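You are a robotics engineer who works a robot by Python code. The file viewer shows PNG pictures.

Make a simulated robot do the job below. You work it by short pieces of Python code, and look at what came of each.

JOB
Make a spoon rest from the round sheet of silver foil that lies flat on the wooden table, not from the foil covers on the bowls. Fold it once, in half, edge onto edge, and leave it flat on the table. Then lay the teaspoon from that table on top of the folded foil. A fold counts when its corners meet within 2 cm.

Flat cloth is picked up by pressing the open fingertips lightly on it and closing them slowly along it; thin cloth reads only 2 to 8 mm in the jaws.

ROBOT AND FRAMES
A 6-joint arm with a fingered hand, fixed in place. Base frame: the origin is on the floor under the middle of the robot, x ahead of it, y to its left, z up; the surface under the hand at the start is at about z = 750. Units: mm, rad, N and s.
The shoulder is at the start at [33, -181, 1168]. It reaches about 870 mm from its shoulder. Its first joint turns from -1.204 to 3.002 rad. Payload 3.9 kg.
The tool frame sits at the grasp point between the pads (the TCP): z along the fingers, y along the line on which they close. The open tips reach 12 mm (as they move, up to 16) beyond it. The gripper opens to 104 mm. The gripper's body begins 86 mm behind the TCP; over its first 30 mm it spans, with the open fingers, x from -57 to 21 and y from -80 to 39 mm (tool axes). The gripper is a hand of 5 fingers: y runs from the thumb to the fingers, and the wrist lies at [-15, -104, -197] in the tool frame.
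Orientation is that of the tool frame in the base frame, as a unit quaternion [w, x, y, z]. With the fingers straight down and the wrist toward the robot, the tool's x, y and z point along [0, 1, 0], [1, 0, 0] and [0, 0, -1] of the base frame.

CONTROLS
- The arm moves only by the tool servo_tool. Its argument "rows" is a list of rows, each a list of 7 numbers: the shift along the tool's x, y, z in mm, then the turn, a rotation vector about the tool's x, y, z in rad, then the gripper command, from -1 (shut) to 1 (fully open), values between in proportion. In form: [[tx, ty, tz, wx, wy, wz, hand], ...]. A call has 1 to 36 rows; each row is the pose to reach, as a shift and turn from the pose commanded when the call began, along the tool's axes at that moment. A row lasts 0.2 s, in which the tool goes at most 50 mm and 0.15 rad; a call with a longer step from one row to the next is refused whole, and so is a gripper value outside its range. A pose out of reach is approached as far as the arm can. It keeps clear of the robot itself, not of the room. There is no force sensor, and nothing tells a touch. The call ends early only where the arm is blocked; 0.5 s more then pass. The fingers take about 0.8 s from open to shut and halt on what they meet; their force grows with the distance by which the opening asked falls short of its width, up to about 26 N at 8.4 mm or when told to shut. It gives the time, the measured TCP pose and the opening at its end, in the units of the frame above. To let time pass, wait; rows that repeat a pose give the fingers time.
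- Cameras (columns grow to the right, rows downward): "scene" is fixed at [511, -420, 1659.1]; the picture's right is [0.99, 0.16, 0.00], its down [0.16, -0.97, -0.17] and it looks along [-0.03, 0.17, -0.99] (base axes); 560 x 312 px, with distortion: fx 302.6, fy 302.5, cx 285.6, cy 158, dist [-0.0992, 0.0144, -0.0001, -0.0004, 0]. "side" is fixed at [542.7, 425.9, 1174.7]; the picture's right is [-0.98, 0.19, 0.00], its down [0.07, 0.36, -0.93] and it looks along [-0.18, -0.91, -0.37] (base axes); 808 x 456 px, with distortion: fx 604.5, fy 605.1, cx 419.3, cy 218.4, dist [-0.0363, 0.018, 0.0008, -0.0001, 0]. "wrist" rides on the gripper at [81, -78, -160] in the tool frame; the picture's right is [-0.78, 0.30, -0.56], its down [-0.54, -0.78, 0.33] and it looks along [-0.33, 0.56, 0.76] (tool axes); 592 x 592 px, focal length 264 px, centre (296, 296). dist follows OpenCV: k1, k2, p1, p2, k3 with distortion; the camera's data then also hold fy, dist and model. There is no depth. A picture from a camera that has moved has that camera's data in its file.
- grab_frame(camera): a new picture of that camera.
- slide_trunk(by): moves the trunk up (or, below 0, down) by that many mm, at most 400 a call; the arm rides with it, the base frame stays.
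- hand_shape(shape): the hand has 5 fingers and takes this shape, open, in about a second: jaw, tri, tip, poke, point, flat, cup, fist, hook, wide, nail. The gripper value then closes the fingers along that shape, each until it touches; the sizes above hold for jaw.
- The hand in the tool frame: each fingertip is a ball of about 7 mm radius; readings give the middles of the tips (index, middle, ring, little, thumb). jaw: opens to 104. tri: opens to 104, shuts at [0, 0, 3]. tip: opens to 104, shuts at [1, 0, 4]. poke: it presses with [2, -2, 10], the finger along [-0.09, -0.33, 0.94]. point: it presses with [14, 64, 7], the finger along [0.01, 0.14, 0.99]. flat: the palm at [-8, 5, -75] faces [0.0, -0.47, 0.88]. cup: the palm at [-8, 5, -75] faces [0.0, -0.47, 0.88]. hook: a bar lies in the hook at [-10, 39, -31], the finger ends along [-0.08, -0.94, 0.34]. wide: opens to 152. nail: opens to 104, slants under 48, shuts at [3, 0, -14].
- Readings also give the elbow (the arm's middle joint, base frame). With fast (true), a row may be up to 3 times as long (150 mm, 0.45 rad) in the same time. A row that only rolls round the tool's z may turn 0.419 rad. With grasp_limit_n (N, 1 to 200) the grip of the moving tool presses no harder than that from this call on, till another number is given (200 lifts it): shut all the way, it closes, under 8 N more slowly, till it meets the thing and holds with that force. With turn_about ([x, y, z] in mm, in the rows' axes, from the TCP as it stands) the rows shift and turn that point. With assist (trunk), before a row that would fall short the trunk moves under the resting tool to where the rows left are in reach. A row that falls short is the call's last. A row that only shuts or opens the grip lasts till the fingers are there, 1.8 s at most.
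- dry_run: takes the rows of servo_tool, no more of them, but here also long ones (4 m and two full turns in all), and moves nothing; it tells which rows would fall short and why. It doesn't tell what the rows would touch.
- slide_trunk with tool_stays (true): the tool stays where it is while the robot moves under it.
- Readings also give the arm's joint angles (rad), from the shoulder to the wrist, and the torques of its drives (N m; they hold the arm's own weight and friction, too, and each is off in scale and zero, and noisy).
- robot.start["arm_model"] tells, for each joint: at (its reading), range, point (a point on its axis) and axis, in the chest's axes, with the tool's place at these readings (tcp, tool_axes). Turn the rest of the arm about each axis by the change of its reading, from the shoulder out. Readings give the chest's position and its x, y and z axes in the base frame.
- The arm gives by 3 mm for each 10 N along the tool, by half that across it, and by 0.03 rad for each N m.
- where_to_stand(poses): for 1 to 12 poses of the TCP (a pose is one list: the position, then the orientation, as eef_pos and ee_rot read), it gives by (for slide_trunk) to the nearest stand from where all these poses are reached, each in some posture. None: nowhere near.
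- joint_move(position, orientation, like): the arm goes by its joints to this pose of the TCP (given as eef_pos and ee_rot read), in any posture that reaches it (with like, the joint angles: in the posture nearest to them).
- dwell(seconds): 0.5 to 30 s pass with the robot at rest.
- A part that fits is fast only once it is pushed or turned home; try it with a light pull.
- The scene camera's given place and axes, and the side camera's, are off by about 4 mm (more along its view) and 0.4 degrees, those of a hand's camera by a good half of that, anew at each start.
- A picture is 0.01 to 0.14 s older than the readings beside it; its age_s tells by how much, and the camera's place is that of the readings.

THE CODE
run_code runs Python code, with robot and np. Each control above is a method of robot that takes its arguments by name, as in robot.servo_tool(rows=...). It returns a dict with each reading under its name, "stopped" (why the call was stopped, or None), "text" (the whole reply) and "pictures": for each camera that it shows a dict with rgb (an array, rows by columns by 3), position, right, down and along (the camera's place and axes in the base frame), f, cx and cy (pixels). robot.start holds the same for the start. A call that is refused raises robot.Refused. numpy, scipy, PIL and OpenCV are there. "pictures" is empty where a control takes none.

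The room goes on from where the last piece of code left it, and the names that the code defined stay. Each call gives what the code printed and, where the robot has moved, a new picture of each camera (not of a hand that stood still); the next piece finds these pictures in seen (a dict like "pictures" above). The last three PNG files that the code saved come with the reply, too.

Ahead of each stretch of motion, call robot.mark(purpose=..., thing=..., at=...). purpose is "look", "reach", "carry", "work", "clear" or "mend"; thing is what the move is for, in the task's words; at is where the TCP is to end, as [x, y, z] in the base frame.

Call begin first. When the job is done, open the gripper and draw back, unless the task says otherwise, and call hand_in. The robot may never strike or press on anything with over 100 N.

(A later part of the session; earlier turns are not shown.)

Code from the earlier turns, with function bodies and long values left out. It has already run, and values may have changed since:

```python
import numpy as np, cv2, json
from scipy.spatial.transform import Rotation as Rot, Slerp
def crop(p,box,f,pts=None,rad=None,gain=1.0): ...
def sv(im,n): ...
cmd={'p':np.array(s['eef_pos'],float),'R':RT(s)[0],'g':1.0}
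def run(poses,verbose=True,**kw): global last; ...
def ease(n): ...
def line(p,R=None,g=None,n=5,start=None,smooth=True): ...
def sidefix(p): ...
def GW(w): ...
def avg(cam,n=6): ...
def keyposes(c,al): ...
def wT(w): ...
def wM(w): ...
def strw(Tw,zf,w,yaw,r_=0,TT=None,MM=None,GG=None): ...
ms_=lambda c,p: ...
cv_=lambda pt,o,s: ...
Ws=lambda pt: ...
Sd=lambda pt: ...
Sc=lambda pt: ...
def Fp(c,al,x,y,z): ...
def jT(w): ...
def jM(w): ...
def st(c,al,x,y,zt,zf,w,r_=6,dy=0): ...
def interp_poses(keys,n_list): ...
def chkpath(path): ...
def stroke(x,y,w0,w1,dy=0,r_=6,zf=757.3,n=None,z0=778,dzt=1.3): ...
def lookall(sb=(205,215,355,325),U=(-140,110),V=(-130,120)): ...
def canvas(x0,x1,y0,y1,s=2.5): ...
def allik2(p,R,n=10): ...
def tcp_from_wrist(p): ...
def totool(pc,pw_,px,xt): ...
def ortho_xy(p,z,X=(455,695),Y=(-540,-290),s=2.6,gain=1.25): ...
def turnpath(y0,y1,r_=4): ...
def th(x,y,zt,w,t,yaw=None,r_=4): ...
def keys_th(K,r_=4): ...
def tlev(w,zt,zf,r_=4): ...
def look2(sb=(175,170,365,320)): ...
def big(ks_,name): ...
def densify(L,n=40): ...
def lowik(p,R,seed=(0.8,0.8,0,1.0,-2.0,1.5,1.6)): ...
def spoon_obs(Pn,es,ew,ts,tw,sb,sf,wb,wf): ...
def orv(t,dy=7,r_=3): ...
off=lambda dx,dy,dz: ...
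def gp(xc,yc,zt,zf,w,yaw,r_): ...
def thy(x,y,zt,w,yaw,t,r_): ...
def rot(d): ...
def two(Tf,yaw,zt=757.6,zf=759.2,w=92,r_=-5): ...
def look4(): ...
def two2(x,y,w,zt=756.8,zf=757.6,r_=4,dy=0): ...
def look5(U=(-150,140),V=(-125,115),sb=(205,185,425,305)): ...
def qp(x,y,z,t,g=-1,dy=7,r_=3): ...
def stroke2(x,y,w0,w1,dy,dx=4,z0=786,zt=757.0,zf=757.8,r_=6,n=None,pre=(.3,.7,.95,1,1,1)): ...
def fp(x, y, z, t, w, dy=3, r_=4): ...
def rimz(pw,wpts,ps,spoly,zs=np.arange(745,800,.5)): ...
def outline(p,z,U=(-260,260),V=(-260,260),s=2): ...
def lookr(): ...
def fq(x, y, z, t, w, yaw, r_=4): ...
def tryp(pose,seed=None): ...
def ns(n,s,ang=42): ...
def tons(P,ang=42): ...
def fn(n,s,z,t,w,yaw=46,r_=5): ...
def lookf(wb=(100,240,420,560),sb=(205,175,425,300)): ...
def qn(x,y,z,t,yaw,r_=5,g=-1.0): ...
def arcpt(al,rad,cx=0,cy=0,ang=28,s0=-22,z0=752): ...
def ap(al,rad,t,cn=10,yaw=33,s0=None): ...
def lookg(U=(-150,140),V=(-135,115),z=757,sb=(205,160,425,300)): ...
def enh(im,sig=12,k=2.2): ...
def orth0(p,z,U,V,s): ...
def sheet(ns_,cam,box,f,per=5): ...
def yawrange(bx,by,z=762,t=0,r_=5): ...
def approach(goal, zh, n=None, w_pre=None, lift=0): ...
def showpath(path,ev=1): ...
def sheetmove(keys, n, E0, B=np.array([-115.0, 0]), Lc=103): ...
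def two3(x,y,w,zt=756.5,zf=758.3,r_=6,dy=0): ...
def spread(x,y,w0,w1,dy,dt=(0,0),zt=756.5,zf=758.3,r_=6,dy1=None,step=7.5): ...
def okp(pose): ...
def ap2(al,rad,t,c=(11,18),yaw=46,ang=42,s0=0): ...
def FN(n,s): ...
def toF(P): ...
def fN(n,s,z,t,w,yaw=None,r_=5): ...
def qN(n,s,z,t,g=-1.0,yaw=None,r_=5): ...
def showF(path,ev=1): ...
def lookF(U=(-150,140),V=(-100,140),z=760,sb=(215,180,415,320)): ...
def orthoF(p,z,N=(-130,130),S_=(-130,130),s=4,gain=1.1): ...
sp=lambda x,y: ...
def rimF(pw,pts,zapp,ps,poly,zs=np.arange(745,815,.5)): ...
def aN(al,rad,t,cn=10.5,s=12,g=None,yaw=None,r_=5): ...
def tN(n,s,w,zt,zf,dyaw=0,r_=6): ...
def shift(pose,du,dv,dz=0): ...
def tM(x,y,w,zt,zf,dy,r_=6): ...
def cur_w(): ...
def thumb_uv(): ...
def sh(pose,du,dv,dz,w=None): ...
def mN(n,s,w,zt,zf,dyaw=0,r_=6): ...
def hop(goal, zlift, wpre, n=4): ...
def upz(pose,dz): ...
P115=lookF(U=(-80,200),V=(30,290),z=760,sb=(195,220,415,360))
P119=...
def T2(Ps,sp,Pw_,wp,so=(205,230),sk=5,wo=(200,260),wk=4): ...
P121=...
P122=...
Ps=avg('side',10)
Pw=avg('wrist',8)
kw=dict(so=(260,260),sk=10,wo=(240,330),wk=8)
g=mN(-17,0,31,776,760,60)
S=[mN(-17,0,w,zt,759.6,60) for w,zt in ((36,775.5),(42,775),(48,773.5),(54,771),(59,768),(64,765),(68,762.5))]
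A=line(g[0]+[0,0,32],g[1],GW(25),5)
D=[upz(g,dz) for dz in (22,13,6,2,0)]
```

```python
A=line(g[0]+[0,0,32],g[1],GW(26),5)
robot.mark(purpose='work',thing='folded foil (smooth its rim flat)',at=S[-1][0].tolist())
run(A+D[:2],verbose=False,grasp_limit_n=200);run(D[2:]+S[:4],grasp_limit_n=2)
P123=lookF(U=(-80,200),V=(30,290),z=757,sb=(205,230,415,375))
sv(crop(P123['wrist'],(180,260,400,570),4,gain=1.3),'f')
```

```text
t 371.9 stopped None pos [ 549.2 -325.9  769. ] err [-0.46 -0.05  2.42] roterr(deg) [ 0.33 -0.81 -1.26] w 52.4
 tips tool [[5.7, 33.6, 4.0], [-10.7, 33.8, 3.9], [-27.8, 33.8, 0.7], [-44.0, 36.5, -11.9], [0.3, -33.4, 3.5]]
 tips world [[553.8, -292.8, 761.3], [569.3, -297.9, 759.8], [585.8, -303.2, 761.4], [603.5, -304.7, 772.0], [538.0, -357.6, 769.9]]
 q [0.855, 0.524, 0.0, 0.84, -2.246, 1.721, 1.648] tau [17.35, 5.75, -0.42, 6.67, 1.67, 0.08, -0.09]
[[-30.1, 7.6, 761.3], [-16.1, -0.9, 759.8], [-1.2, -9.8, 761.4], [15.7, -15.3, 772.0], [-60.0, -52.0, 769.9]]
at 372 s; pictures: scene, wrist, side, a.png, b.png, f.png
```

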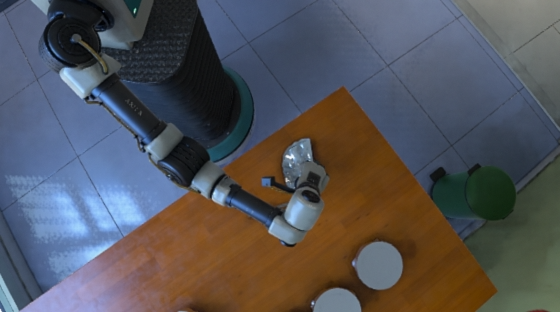

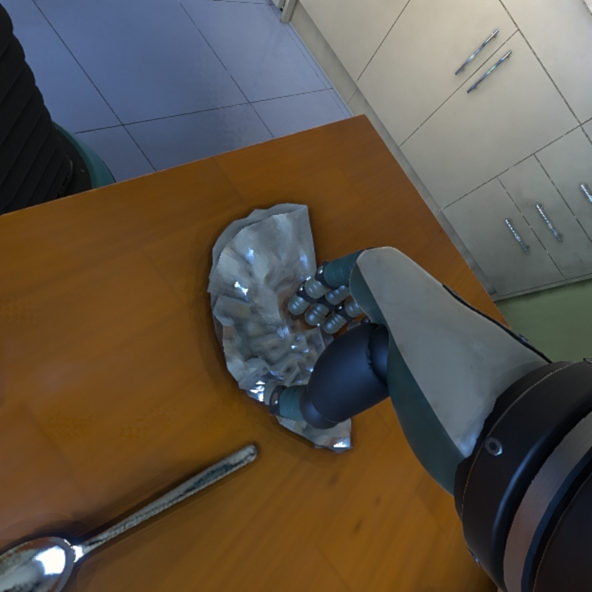

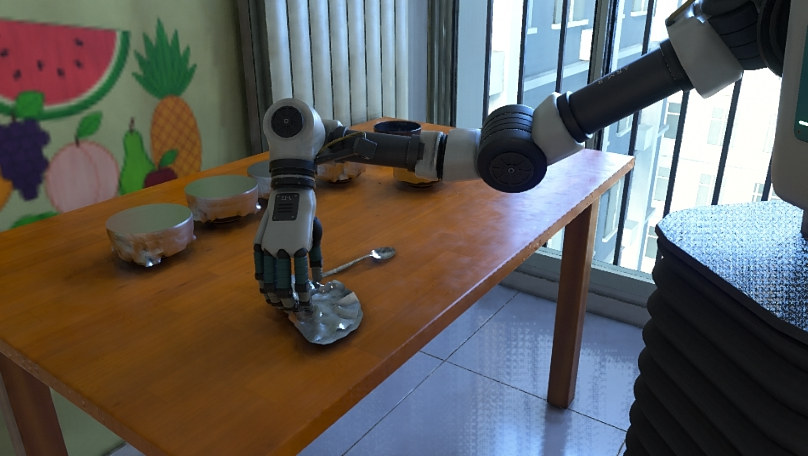

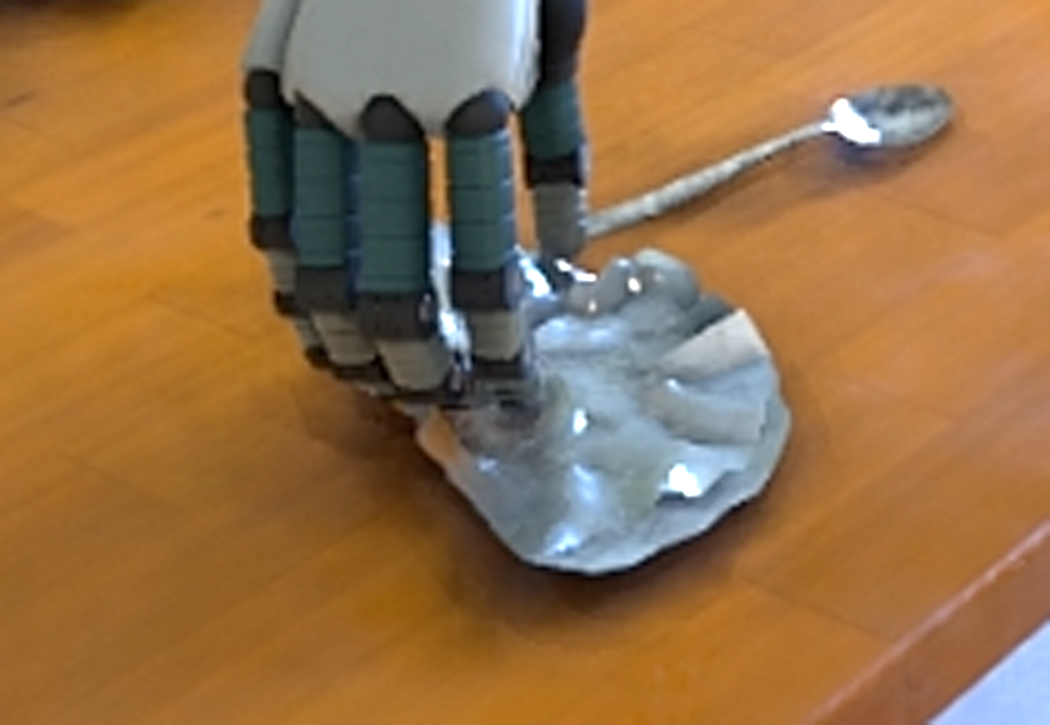

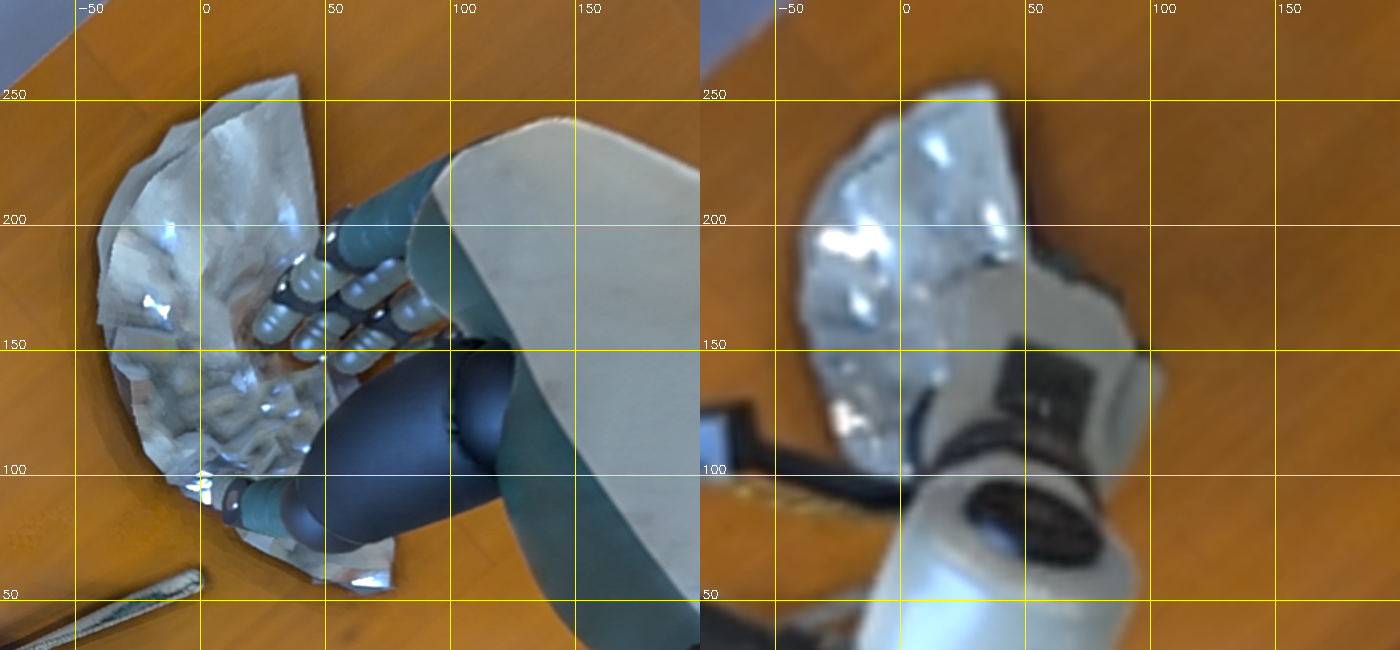

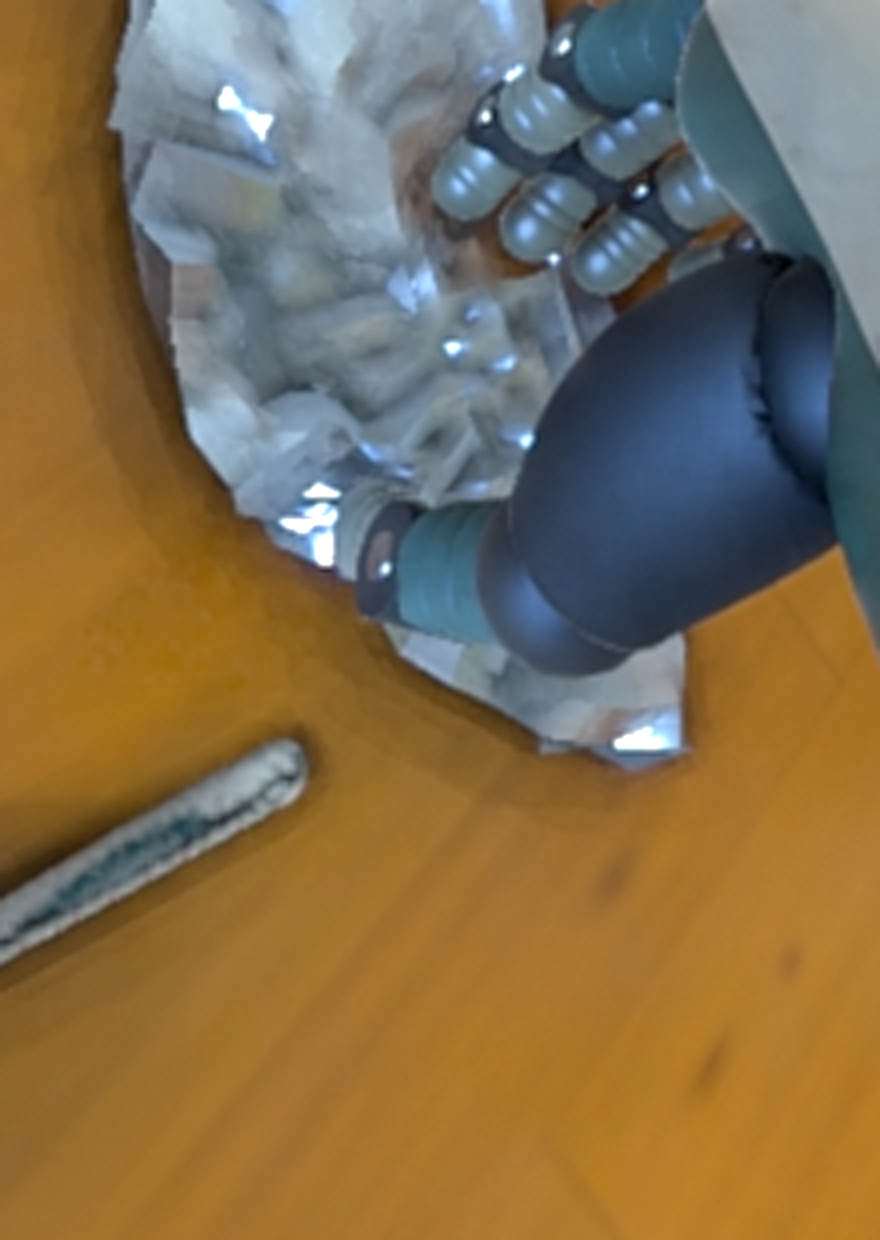

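```python
S=[mN(-17,0,w,zt,760.2,60) for w,zt in ((58,768),(61.5,764.5),(65,762),(65,761.5))]
if chkpath(S):
    run(S,grasp_limit_n=2)
    P124=lookF(U=(-80,200),V=(30,290),z=757,sb=(205,230,415,375))
    sv(crop(P124['wrist'],(180,190,400,480),4,gain=1.3),'f')
```

```text
4 step 3 0.058 clear [136.0, 127.0, 127.0] every row is in reach
t 373.1 stopped None pos [ 547.4 -332.5  764.2] err [-0.35 -0.39  2.  ] roterr(deg) [ 0.09 -0.47 -1.36] w 63.7
 tips tool [[6.0, 38.8, 3.7], [-10.8, 39.4, 4.2], [-28.7, 40.1, 1.5], [-43.7, 42.4, -11.5], [-0.4, -39.5, 3.2]]
 tips world [[553.6, -293.6, 761.6], [569.6, -298.3, 759.5], [587.0, -303.3, 760.4], [603.1, -306.4, 771.9], [535.1, -370.0, 760.5]]
 q [0.852, 0.559, 0.0, 0.73, -2.093, 1.686, 1.552] tau [16.46, 6.34, -0.42, 6.36, 1.62, 0.11, -0.11]
[[-30.5, 6.8, 761.6], [-15.9, -1.4, 759.5], [-0.1, -10.2, 760.4], [14.8, -16.8, 771.9], [-65.7, -63.4, 760.5]]
at 373 s; pictures: scene, wrist, side, a.png, b.png, f.png
```

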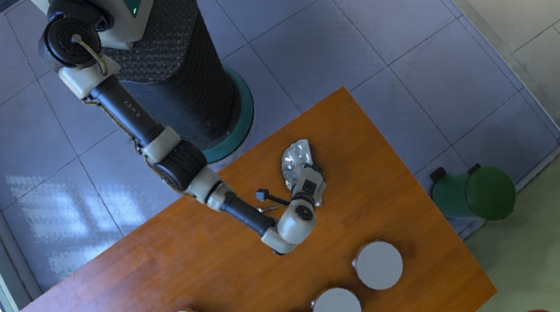

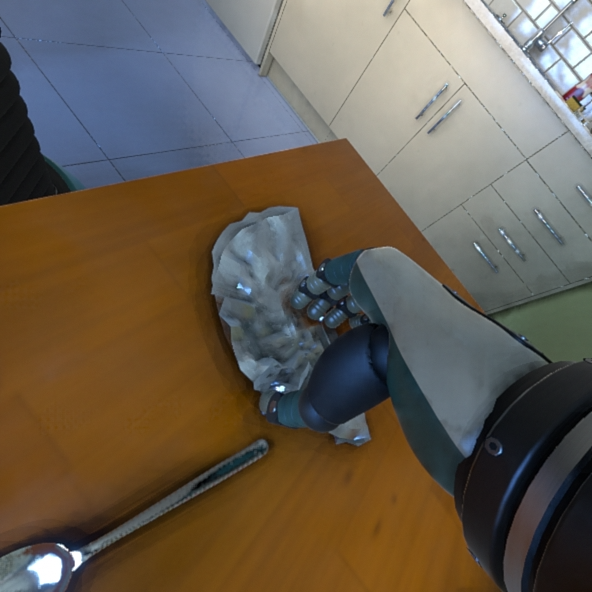

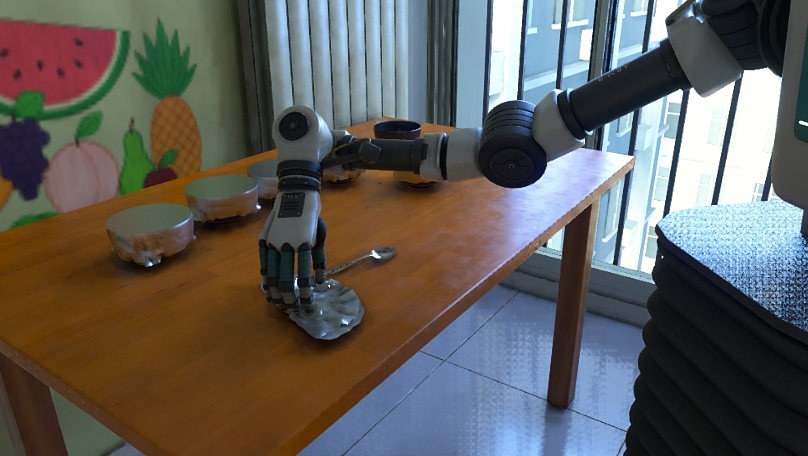

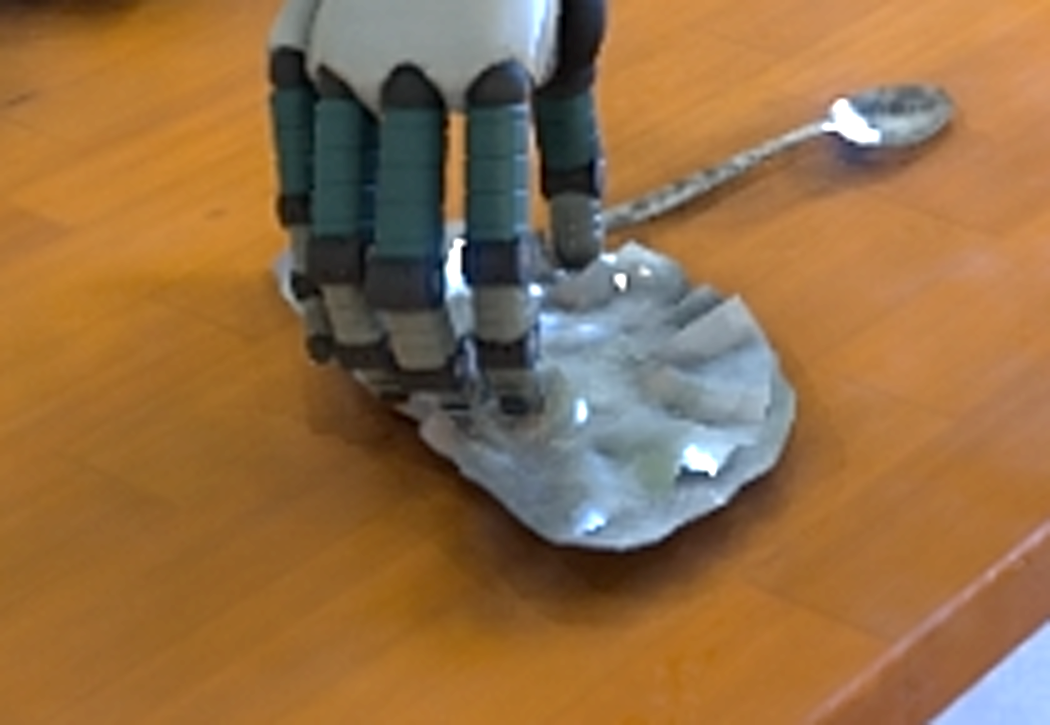

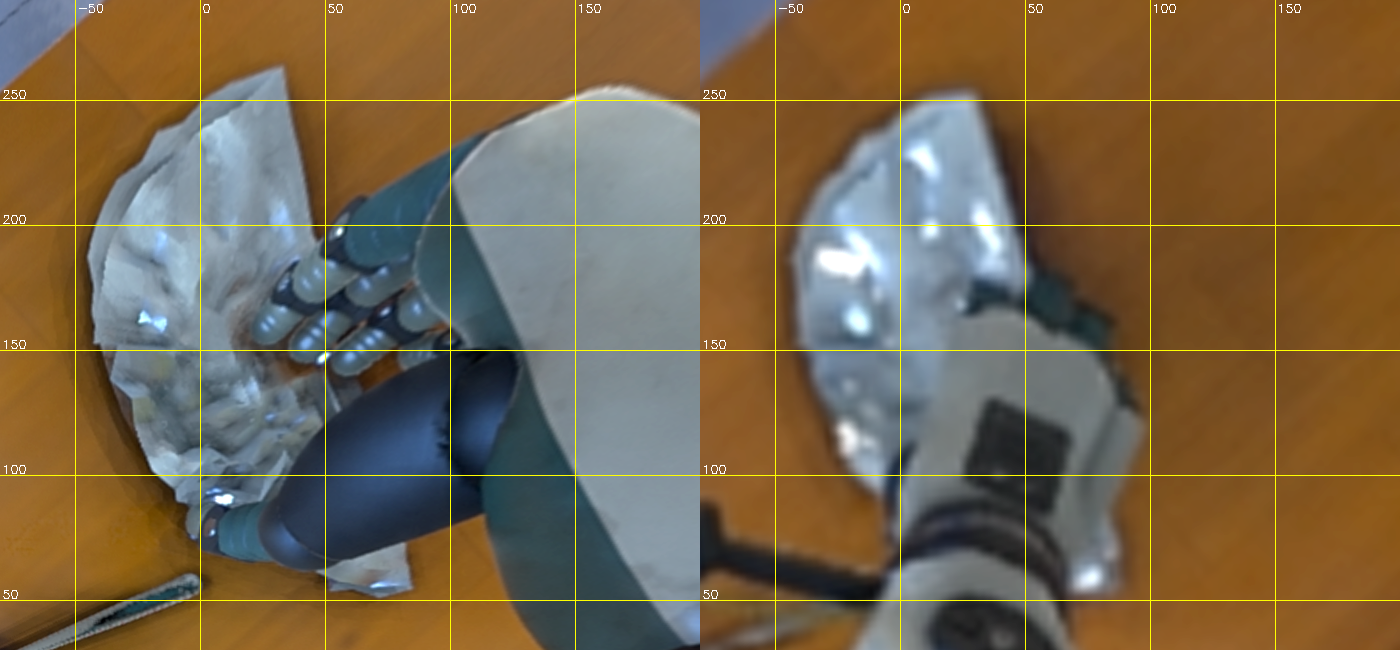

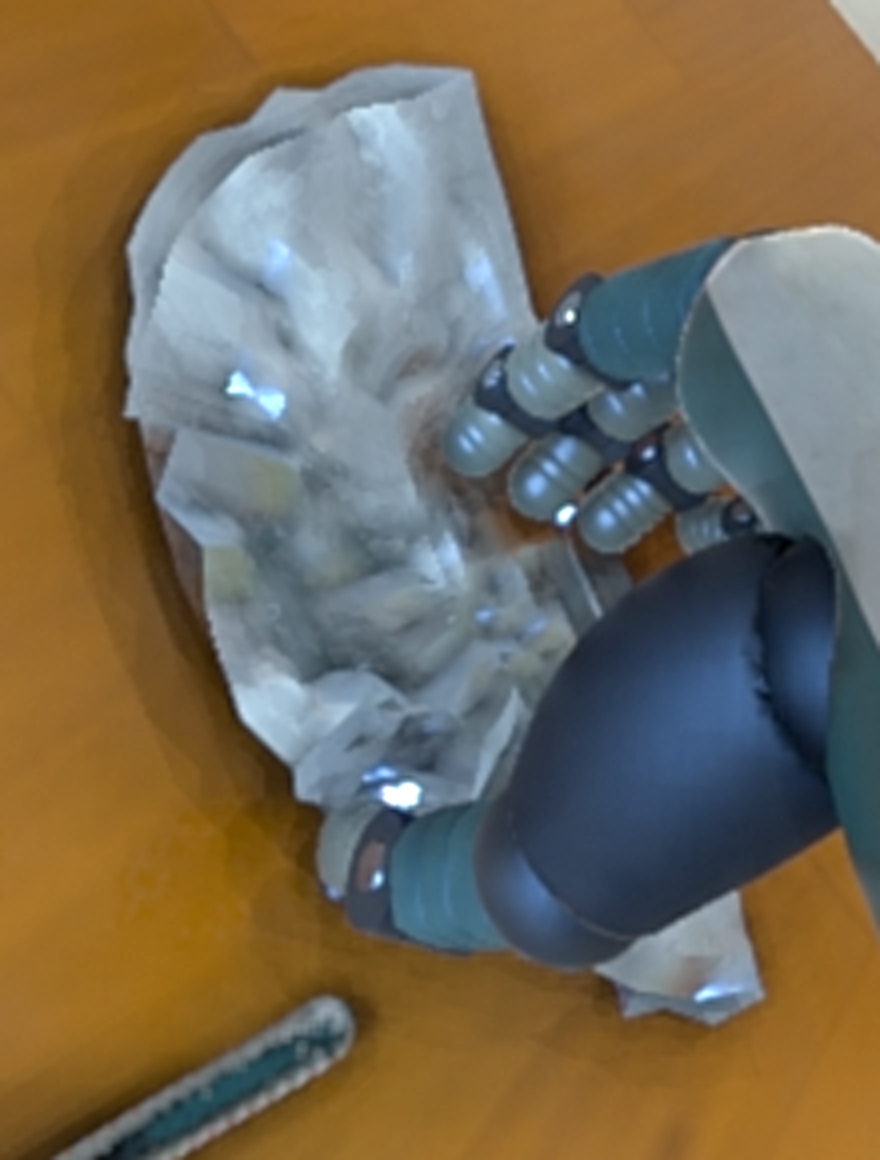

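```python
CF=np.array([58.,154.]);AN=15.8
g=mN(-26,55,96,762.5,762,74,6);showF([g]);print(okp(g),okp(upz(g,40)))
A,D=hop(g,42,90,4)
if chkpath(A):
    robot.mark(purpose='reach',thing='folded foil (press it flat)',at=g[0].tolist())
    run(A,grasp_limit_n=200)
    P125=lookF(U=(-80,200),V=(30,290),z=757,sb=(205,230,415,375))
    sv(crop(P125['wrist'],(180,260,400,570),4,gain=1.3),'f')
```

```text
[-66.0, -48.0, 760.0] [-25.0, 54.0, 759.0] 96
(0.0, np.float64(0.57), 0.14, 132) (0.0, np.float64(0.68), 0.05, 158)
6 step 19 0.125 clear [138.0, 155.0, 159.0] every row is in reach
t 374.7 stopped None pos [ 534.8 -308.3  808.5] err [-1.82  0.45  3.3 ] roterr(deg) [ 0.18 -0.51 -1.21] w 89.1
 tips tool [[5.8, 52.1, 3.4], [-11.1, 52.5, 4.1], [-28.2, 52.7, 0.5], [-43.4, 51.5, -15.4], [0.5, -52.9, 3.2]]
 tips world [[526.3, -256.5, 806.5], [543.1, -255.3, 804.2], [560.4, -254.3, 806.2], [577.1, -255.0, 820.5], [536.4, -361.1, 804.5]]
 q [0.955, 0.506, 0.0, 0.747, -2.203, 1.955, 1.339] tau [16.84, 4.4, -0.35, 6.94, 1.64, 0.25, -0.05]
[[-42.3, 57.1, 806.5], [-26.2, 52.5, 804.2], [-9.6, 47.6, 806.2], [5.9, 41.3, 820.5], [-68.3, -44.8, 804.5]]
at 375 s; pictures: scene, wrist, side, a.png, b.png, f.png
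```

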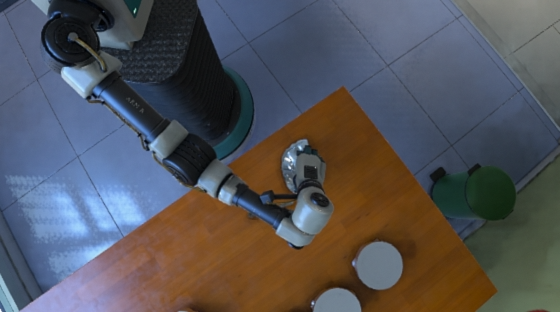

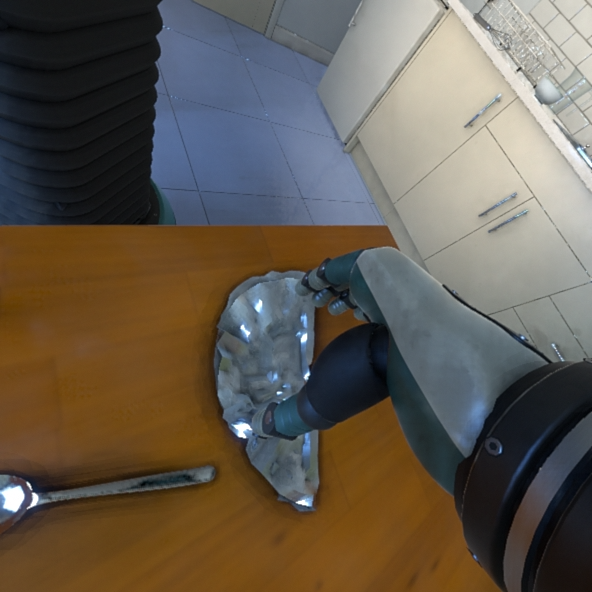

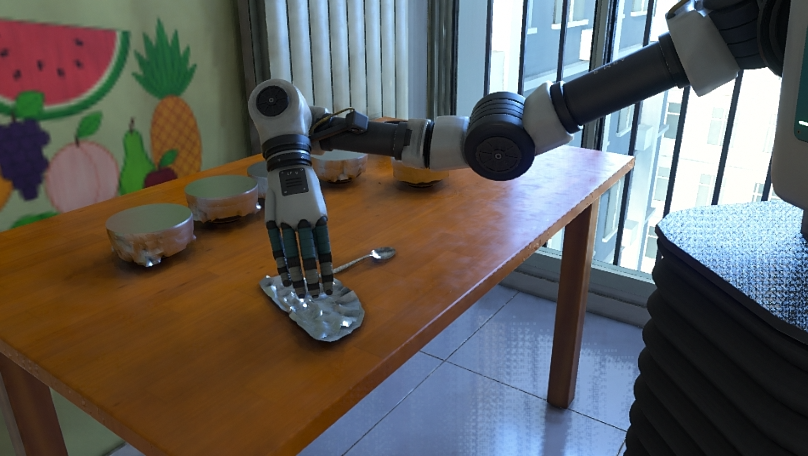

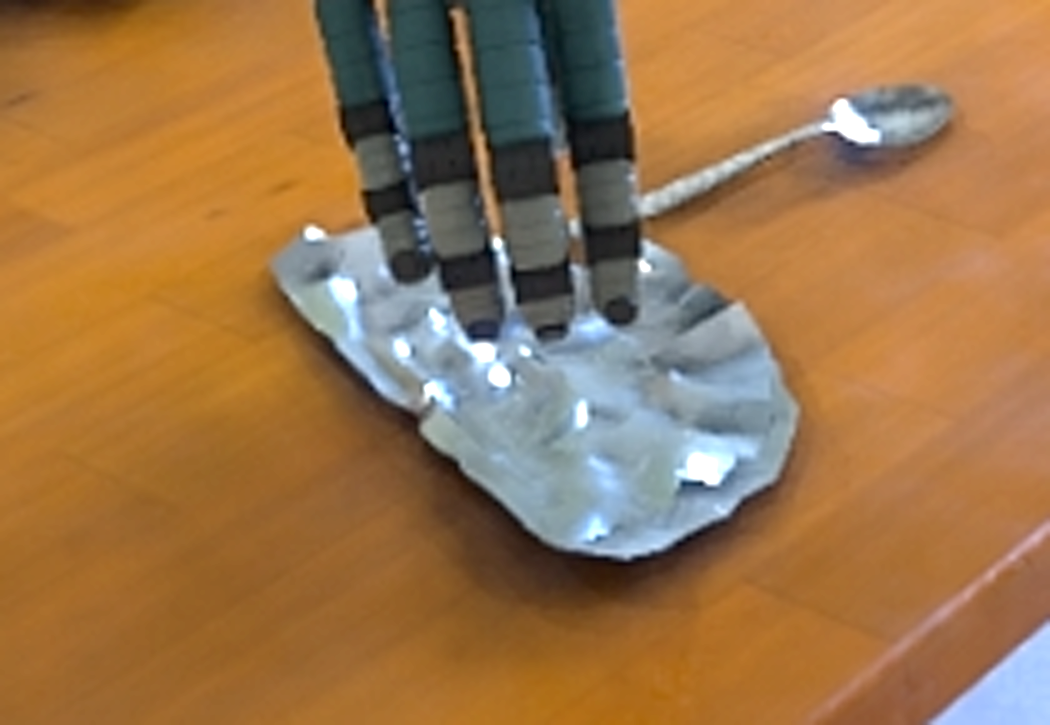

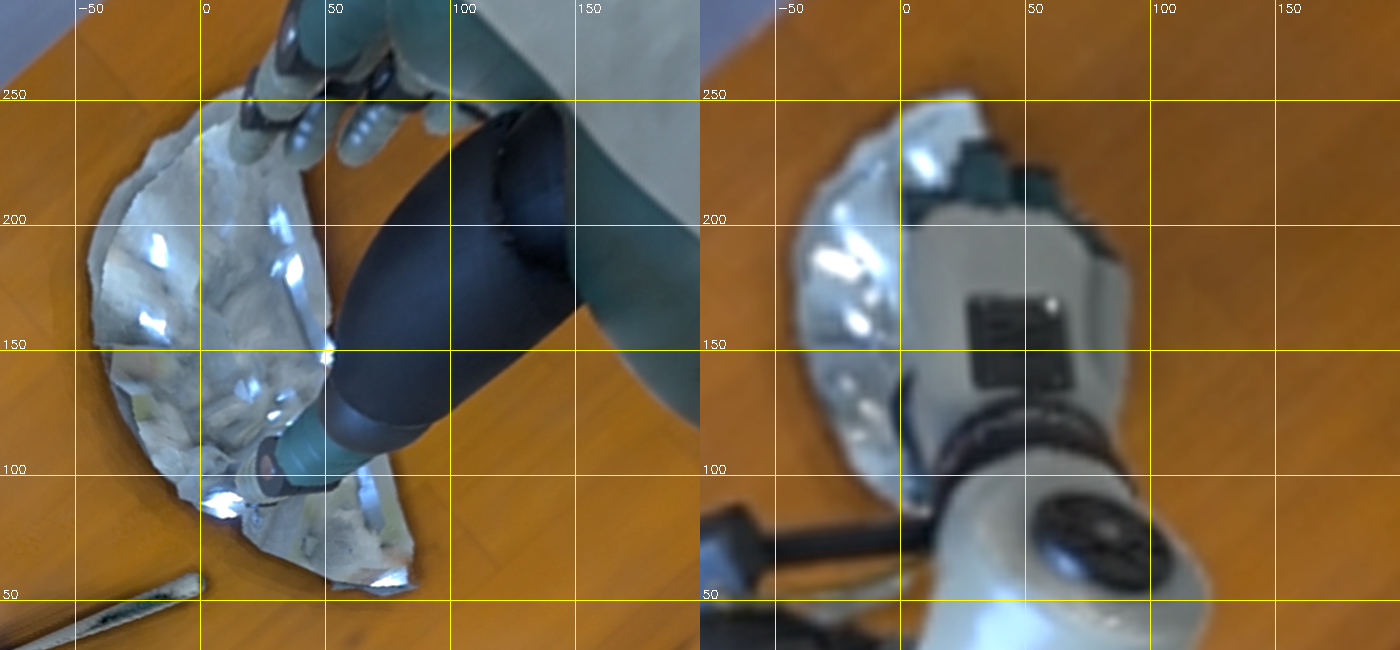

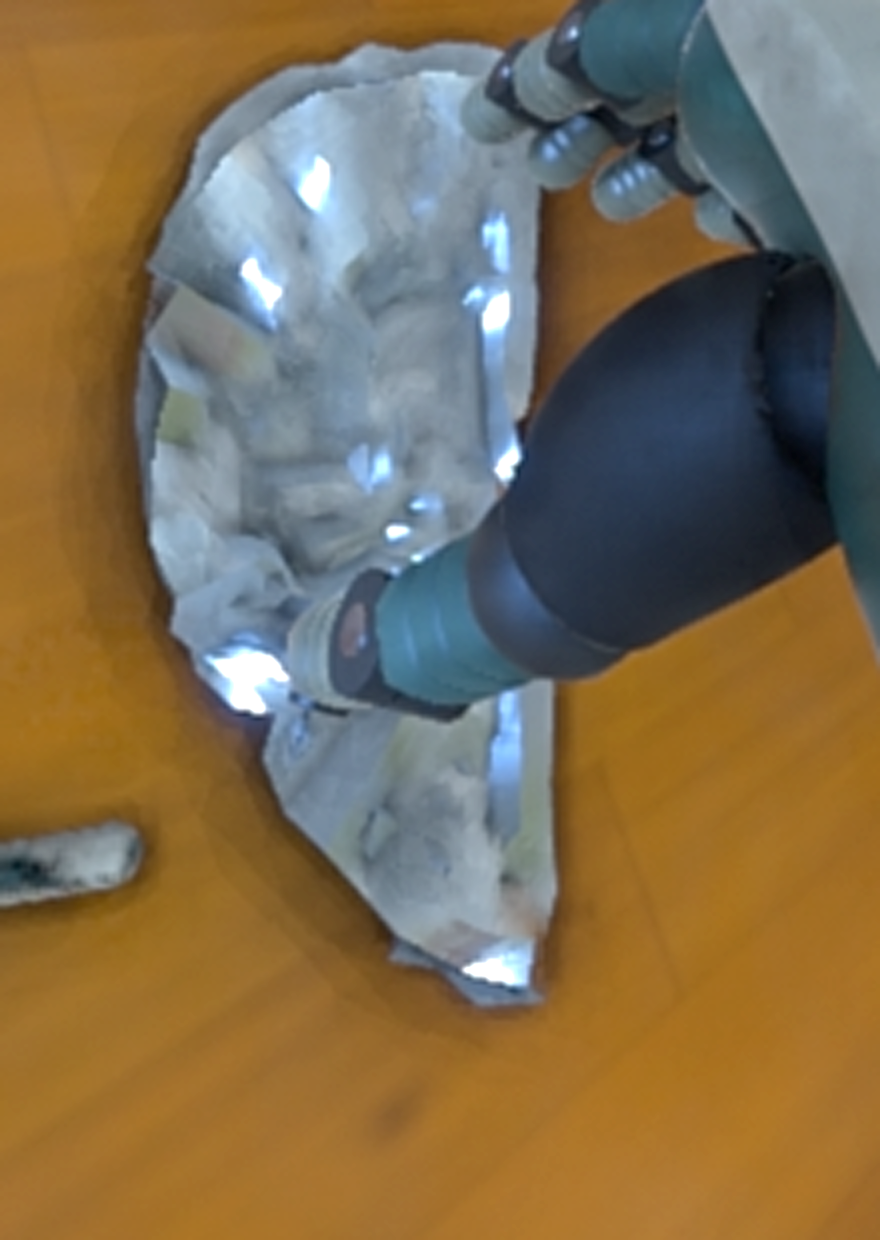

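```python
g=mN(-32,58,97,762.5,762,77,6);showF([g]);print(okp(g))
D=[(cmd['p']+(g[0]-cmd['p'])*np.array([k1,k1,k2]),Slerp([0,1],Rot.concatenate([cmd['R'],g[1]]))(k1),g[2]) for k1,k2 in ((.5,.2),(.9,.42),(1,.62),(1,.8),(1,.92),(1,1))]
if chkpath(D):
    robot.mark(purpose='work',thing='folded foil (press it flat)',at=g[0].tolist())
    run(D,grasp_limit_n=2)
    P126=lookF(U=(-80,200),V=(30,290),z=757,sb=(205,230,415,375))
    sv(crop(P126['wrist'],(180,240,400,570),4,gain=1.3),'f')
```

```text
[-67.0, -48.0, 760.0] [-31.0, 57.0, 759.0] 97
(0.0, np.float64(0.57), 0.11, 133)
6 step 9 0.026 clear [156.0, 141.0, 133.0] every row is in reach
t 376.3 stopped None pos [ 534.1 -308.5  762.8] err [ 1.17  0.25 -0.35] roterr(deg) [ 0.24 -0.28 -1.11] w 96.4
 tips tool [[6.4, 54.4, 4.3], [-11.3, 54.9, 4.7], [-27.3, 55.8, 0.9], [-42.7, 55.0, -18.8], [0.3, -56.1, 3.1]]
 tips world [[521.9, -255.0, 760.1], [539.4, -252.7, 757.9], [555.5, -250.2, 760.1], [572.8, -249.6, 778.2], [539.1, -364.3, 758.8]]
 q [0.963, 0.478, 0.0, 0.604, -2.274, 1.89, 1.19] tau [17.82, 4.28, -0.35, 6.23, 1.47, 0.23, -0.12]
[[-46.0, 60.0, 760.1], [-28.8, 56.2, 757.9], [-12.8, 53.1, 760.1], [3.7, 47.8, 778.2], [-66.9, -48.7, 758.8]]
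at 376 s; pictures: scene, wrist, side, a.png, b.png, f.png
```

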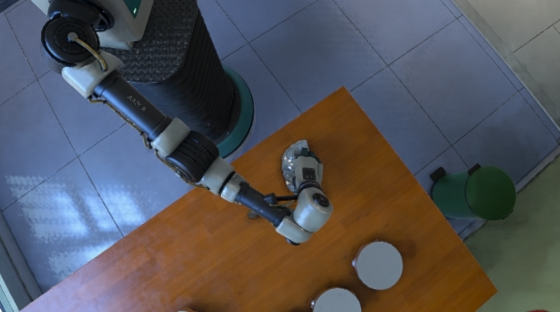

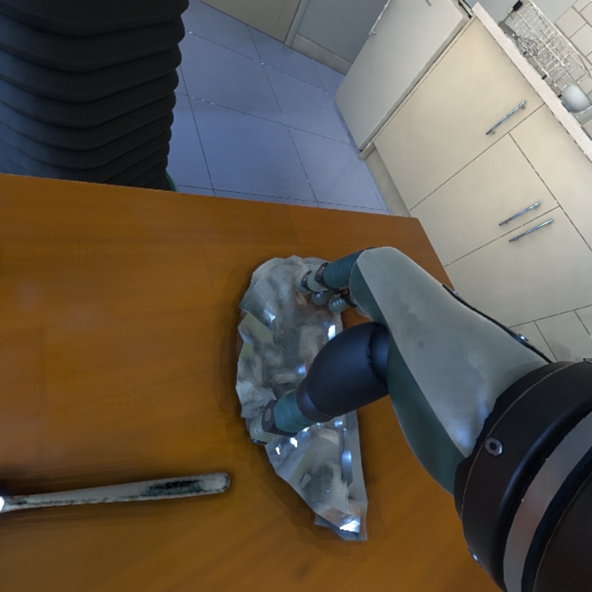

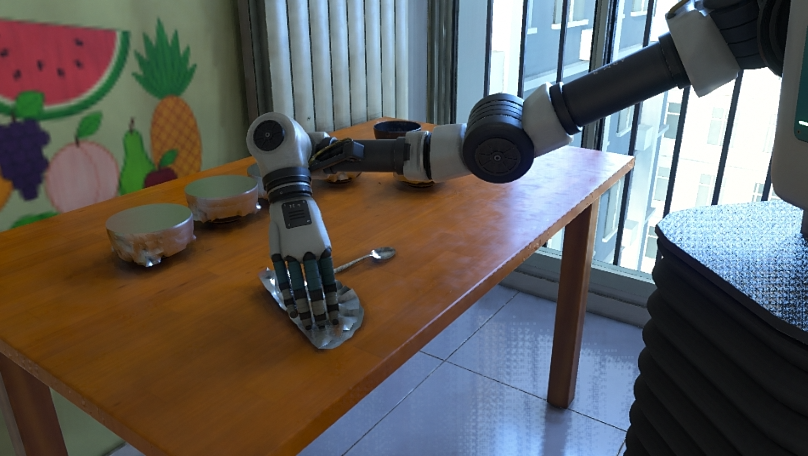

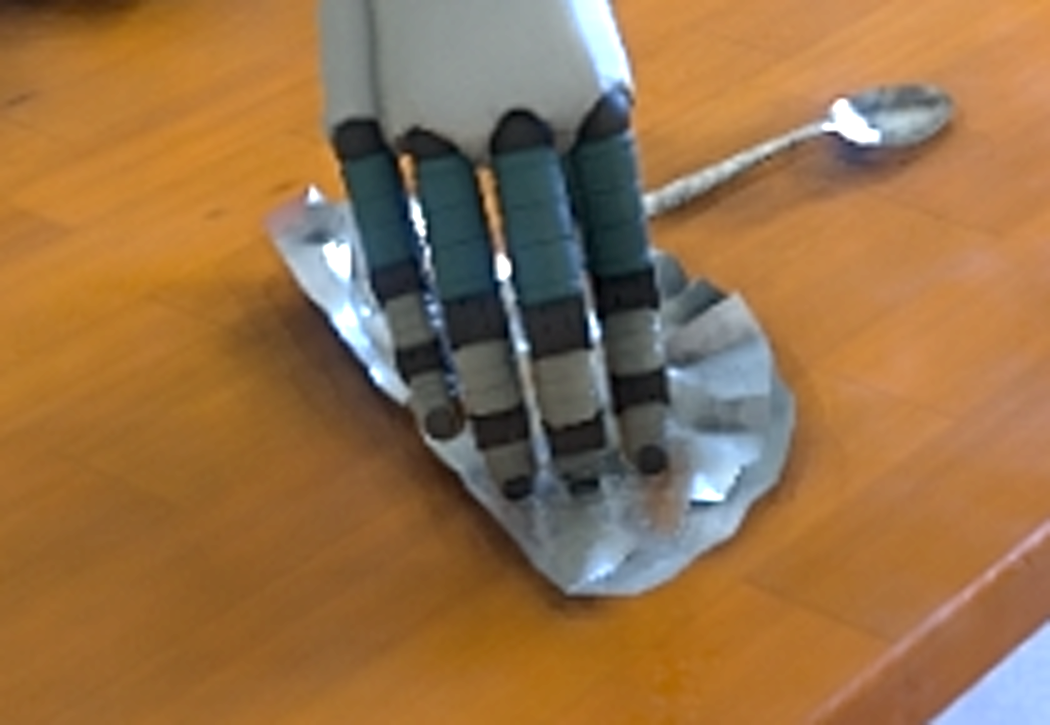

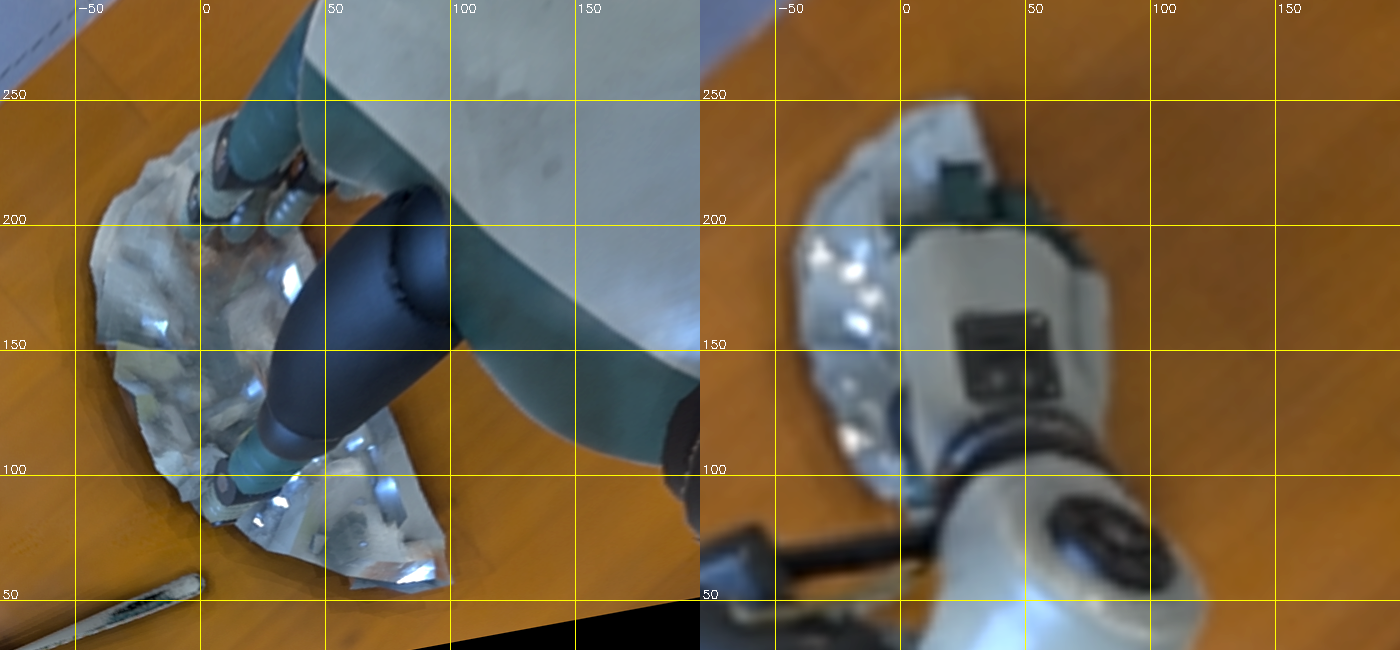

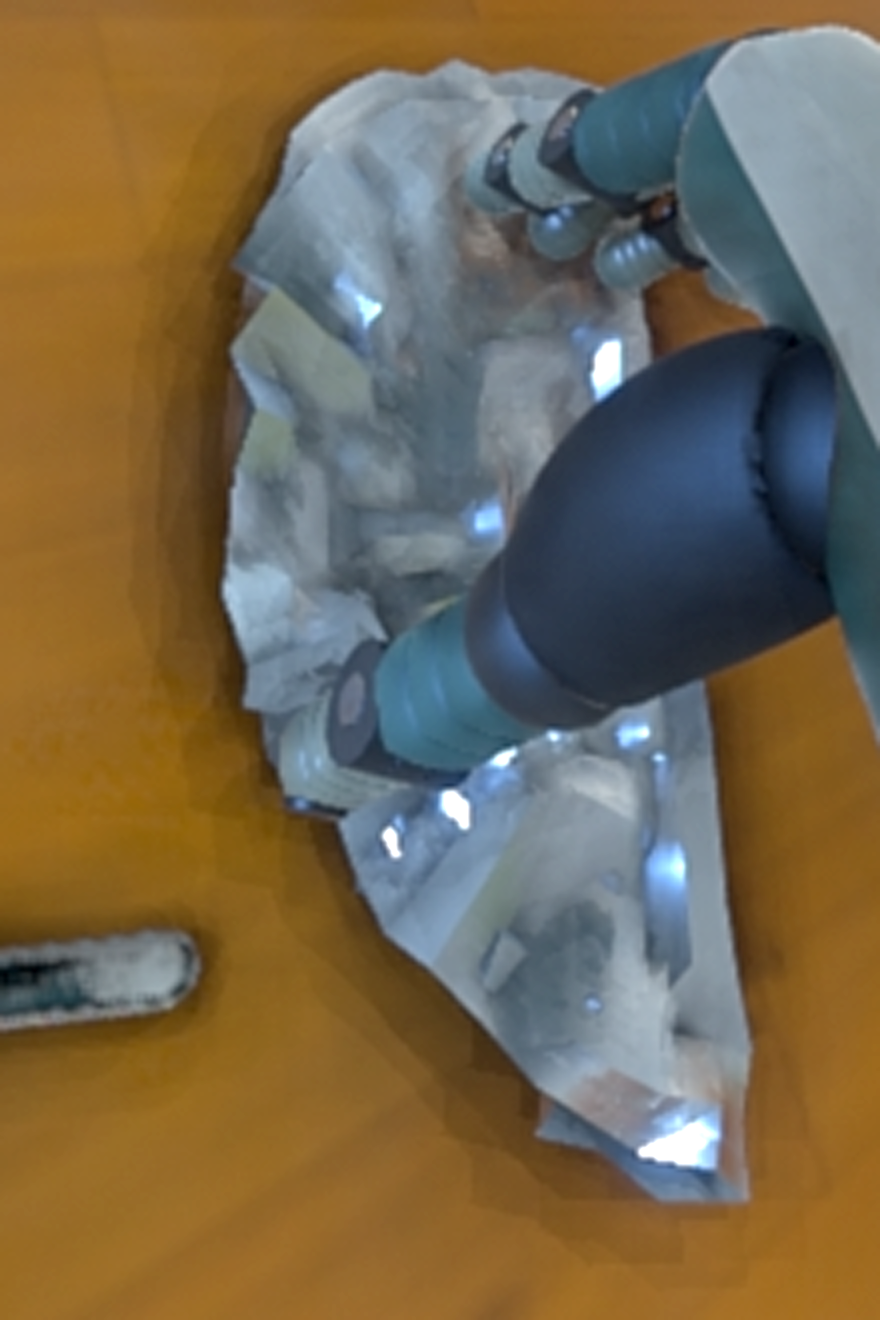

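```python
CF0_,AN0_=CF.copy(),AN;CFt,ANt=np.array([54.,163.]),3.
Dg=[]
for k in ease(6):
    CF=CF0_+(CFt-CF0_)*k;AN=AN0_+(ANt-AN0_)*k
    Dg.append(mN(-32,58,97,763,762.5,77,6))
showpath(Dg,5)
for dyw in (84,88): 
    gg=mN(-14,68,142,762.5,762,dyw,5);showF([gg]);print(okp(gg),okp(upz(gg,35)))
gg=mN(-11,12,62,763,763,6,6);showF([gg]);print(okp(gg),okp(upz(gg,35)))
if chkpath(Dg):
    robot.mark(purpose='work',thing='folded foil (turn it for smoothing)',at=Dg[-1][0].tolist())
    run(Dg,grasp_limit_n=2)
    P127=lookF(U=(-80,200),V=(30,290),z=757,sb=(205,230,415,375))
```

```text
[5.0, 91.0, 760.0] [13.0, 202.0, 760.0] 97
[-10.0, 111.0, 760.0] [20.0, 219.0, 760.0] 97
[-40.0, -86.0, 760.0] [-13.0, 68.0, 759.0] 142
(0.0, np.float64(0.52), 0.22, 120) (0.0, np.float64(0.63), 0.14, 152)
[-30.0, -88.0, 760.0] [-13.0, 68.0, 759.0] 142
(0.0, np.float64(0.36), 0.23, 123) (0.0, np.float64(0.52), 0.13, 156)
[-87.0, 15.0, 760.0] [-10.0, 12.0, 760.0] 62
(0.0, np.float64(1.57), 0.07, 75) (0.0, np.float64(1.63), 0.01, 86)
6 step 5 0.054 clear [133.0, 124.0, 118.0] every row is in reach
t 377.8 stopped None pos [ 525.8 -287.   766.4] err [-1.04  0.81  2.75] roterr(deg) [ 0.23 -0.22 -1.06] w 96.4
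 tips tool [[6.4, 54.4, 4.3], [-11.3, 54.9, 4.7], [-27.3, 55.8, 0.9], [-42.7, 55.0, -18.8], [0.3, -56.1, 3.1]]
 tips world [[525.7, -232.1, 763.7], [543.2, -233.7, 761.6], [559.5, -234.9, 763.7], [576.6, -238.1, 781.8], [518.3, -342.5, 762.3]]
 q [0.796, 0.499, 0.0, 0.876, -2.114, 1.805, 1.51] tau [15.67, 5.73, -0.32, 6.98, 1.71, 0.0, -0.06]
[[-48.1, 61.3, 763.7], [-30.9, 57.6, 761.6], [-14.9, 54.5, 763.7], [1.7, 49.2, 781.8], [-68.9, -47.3, 762.3]]
at 378 s; pictures: scene, wrist, side, a.png, b.png
```

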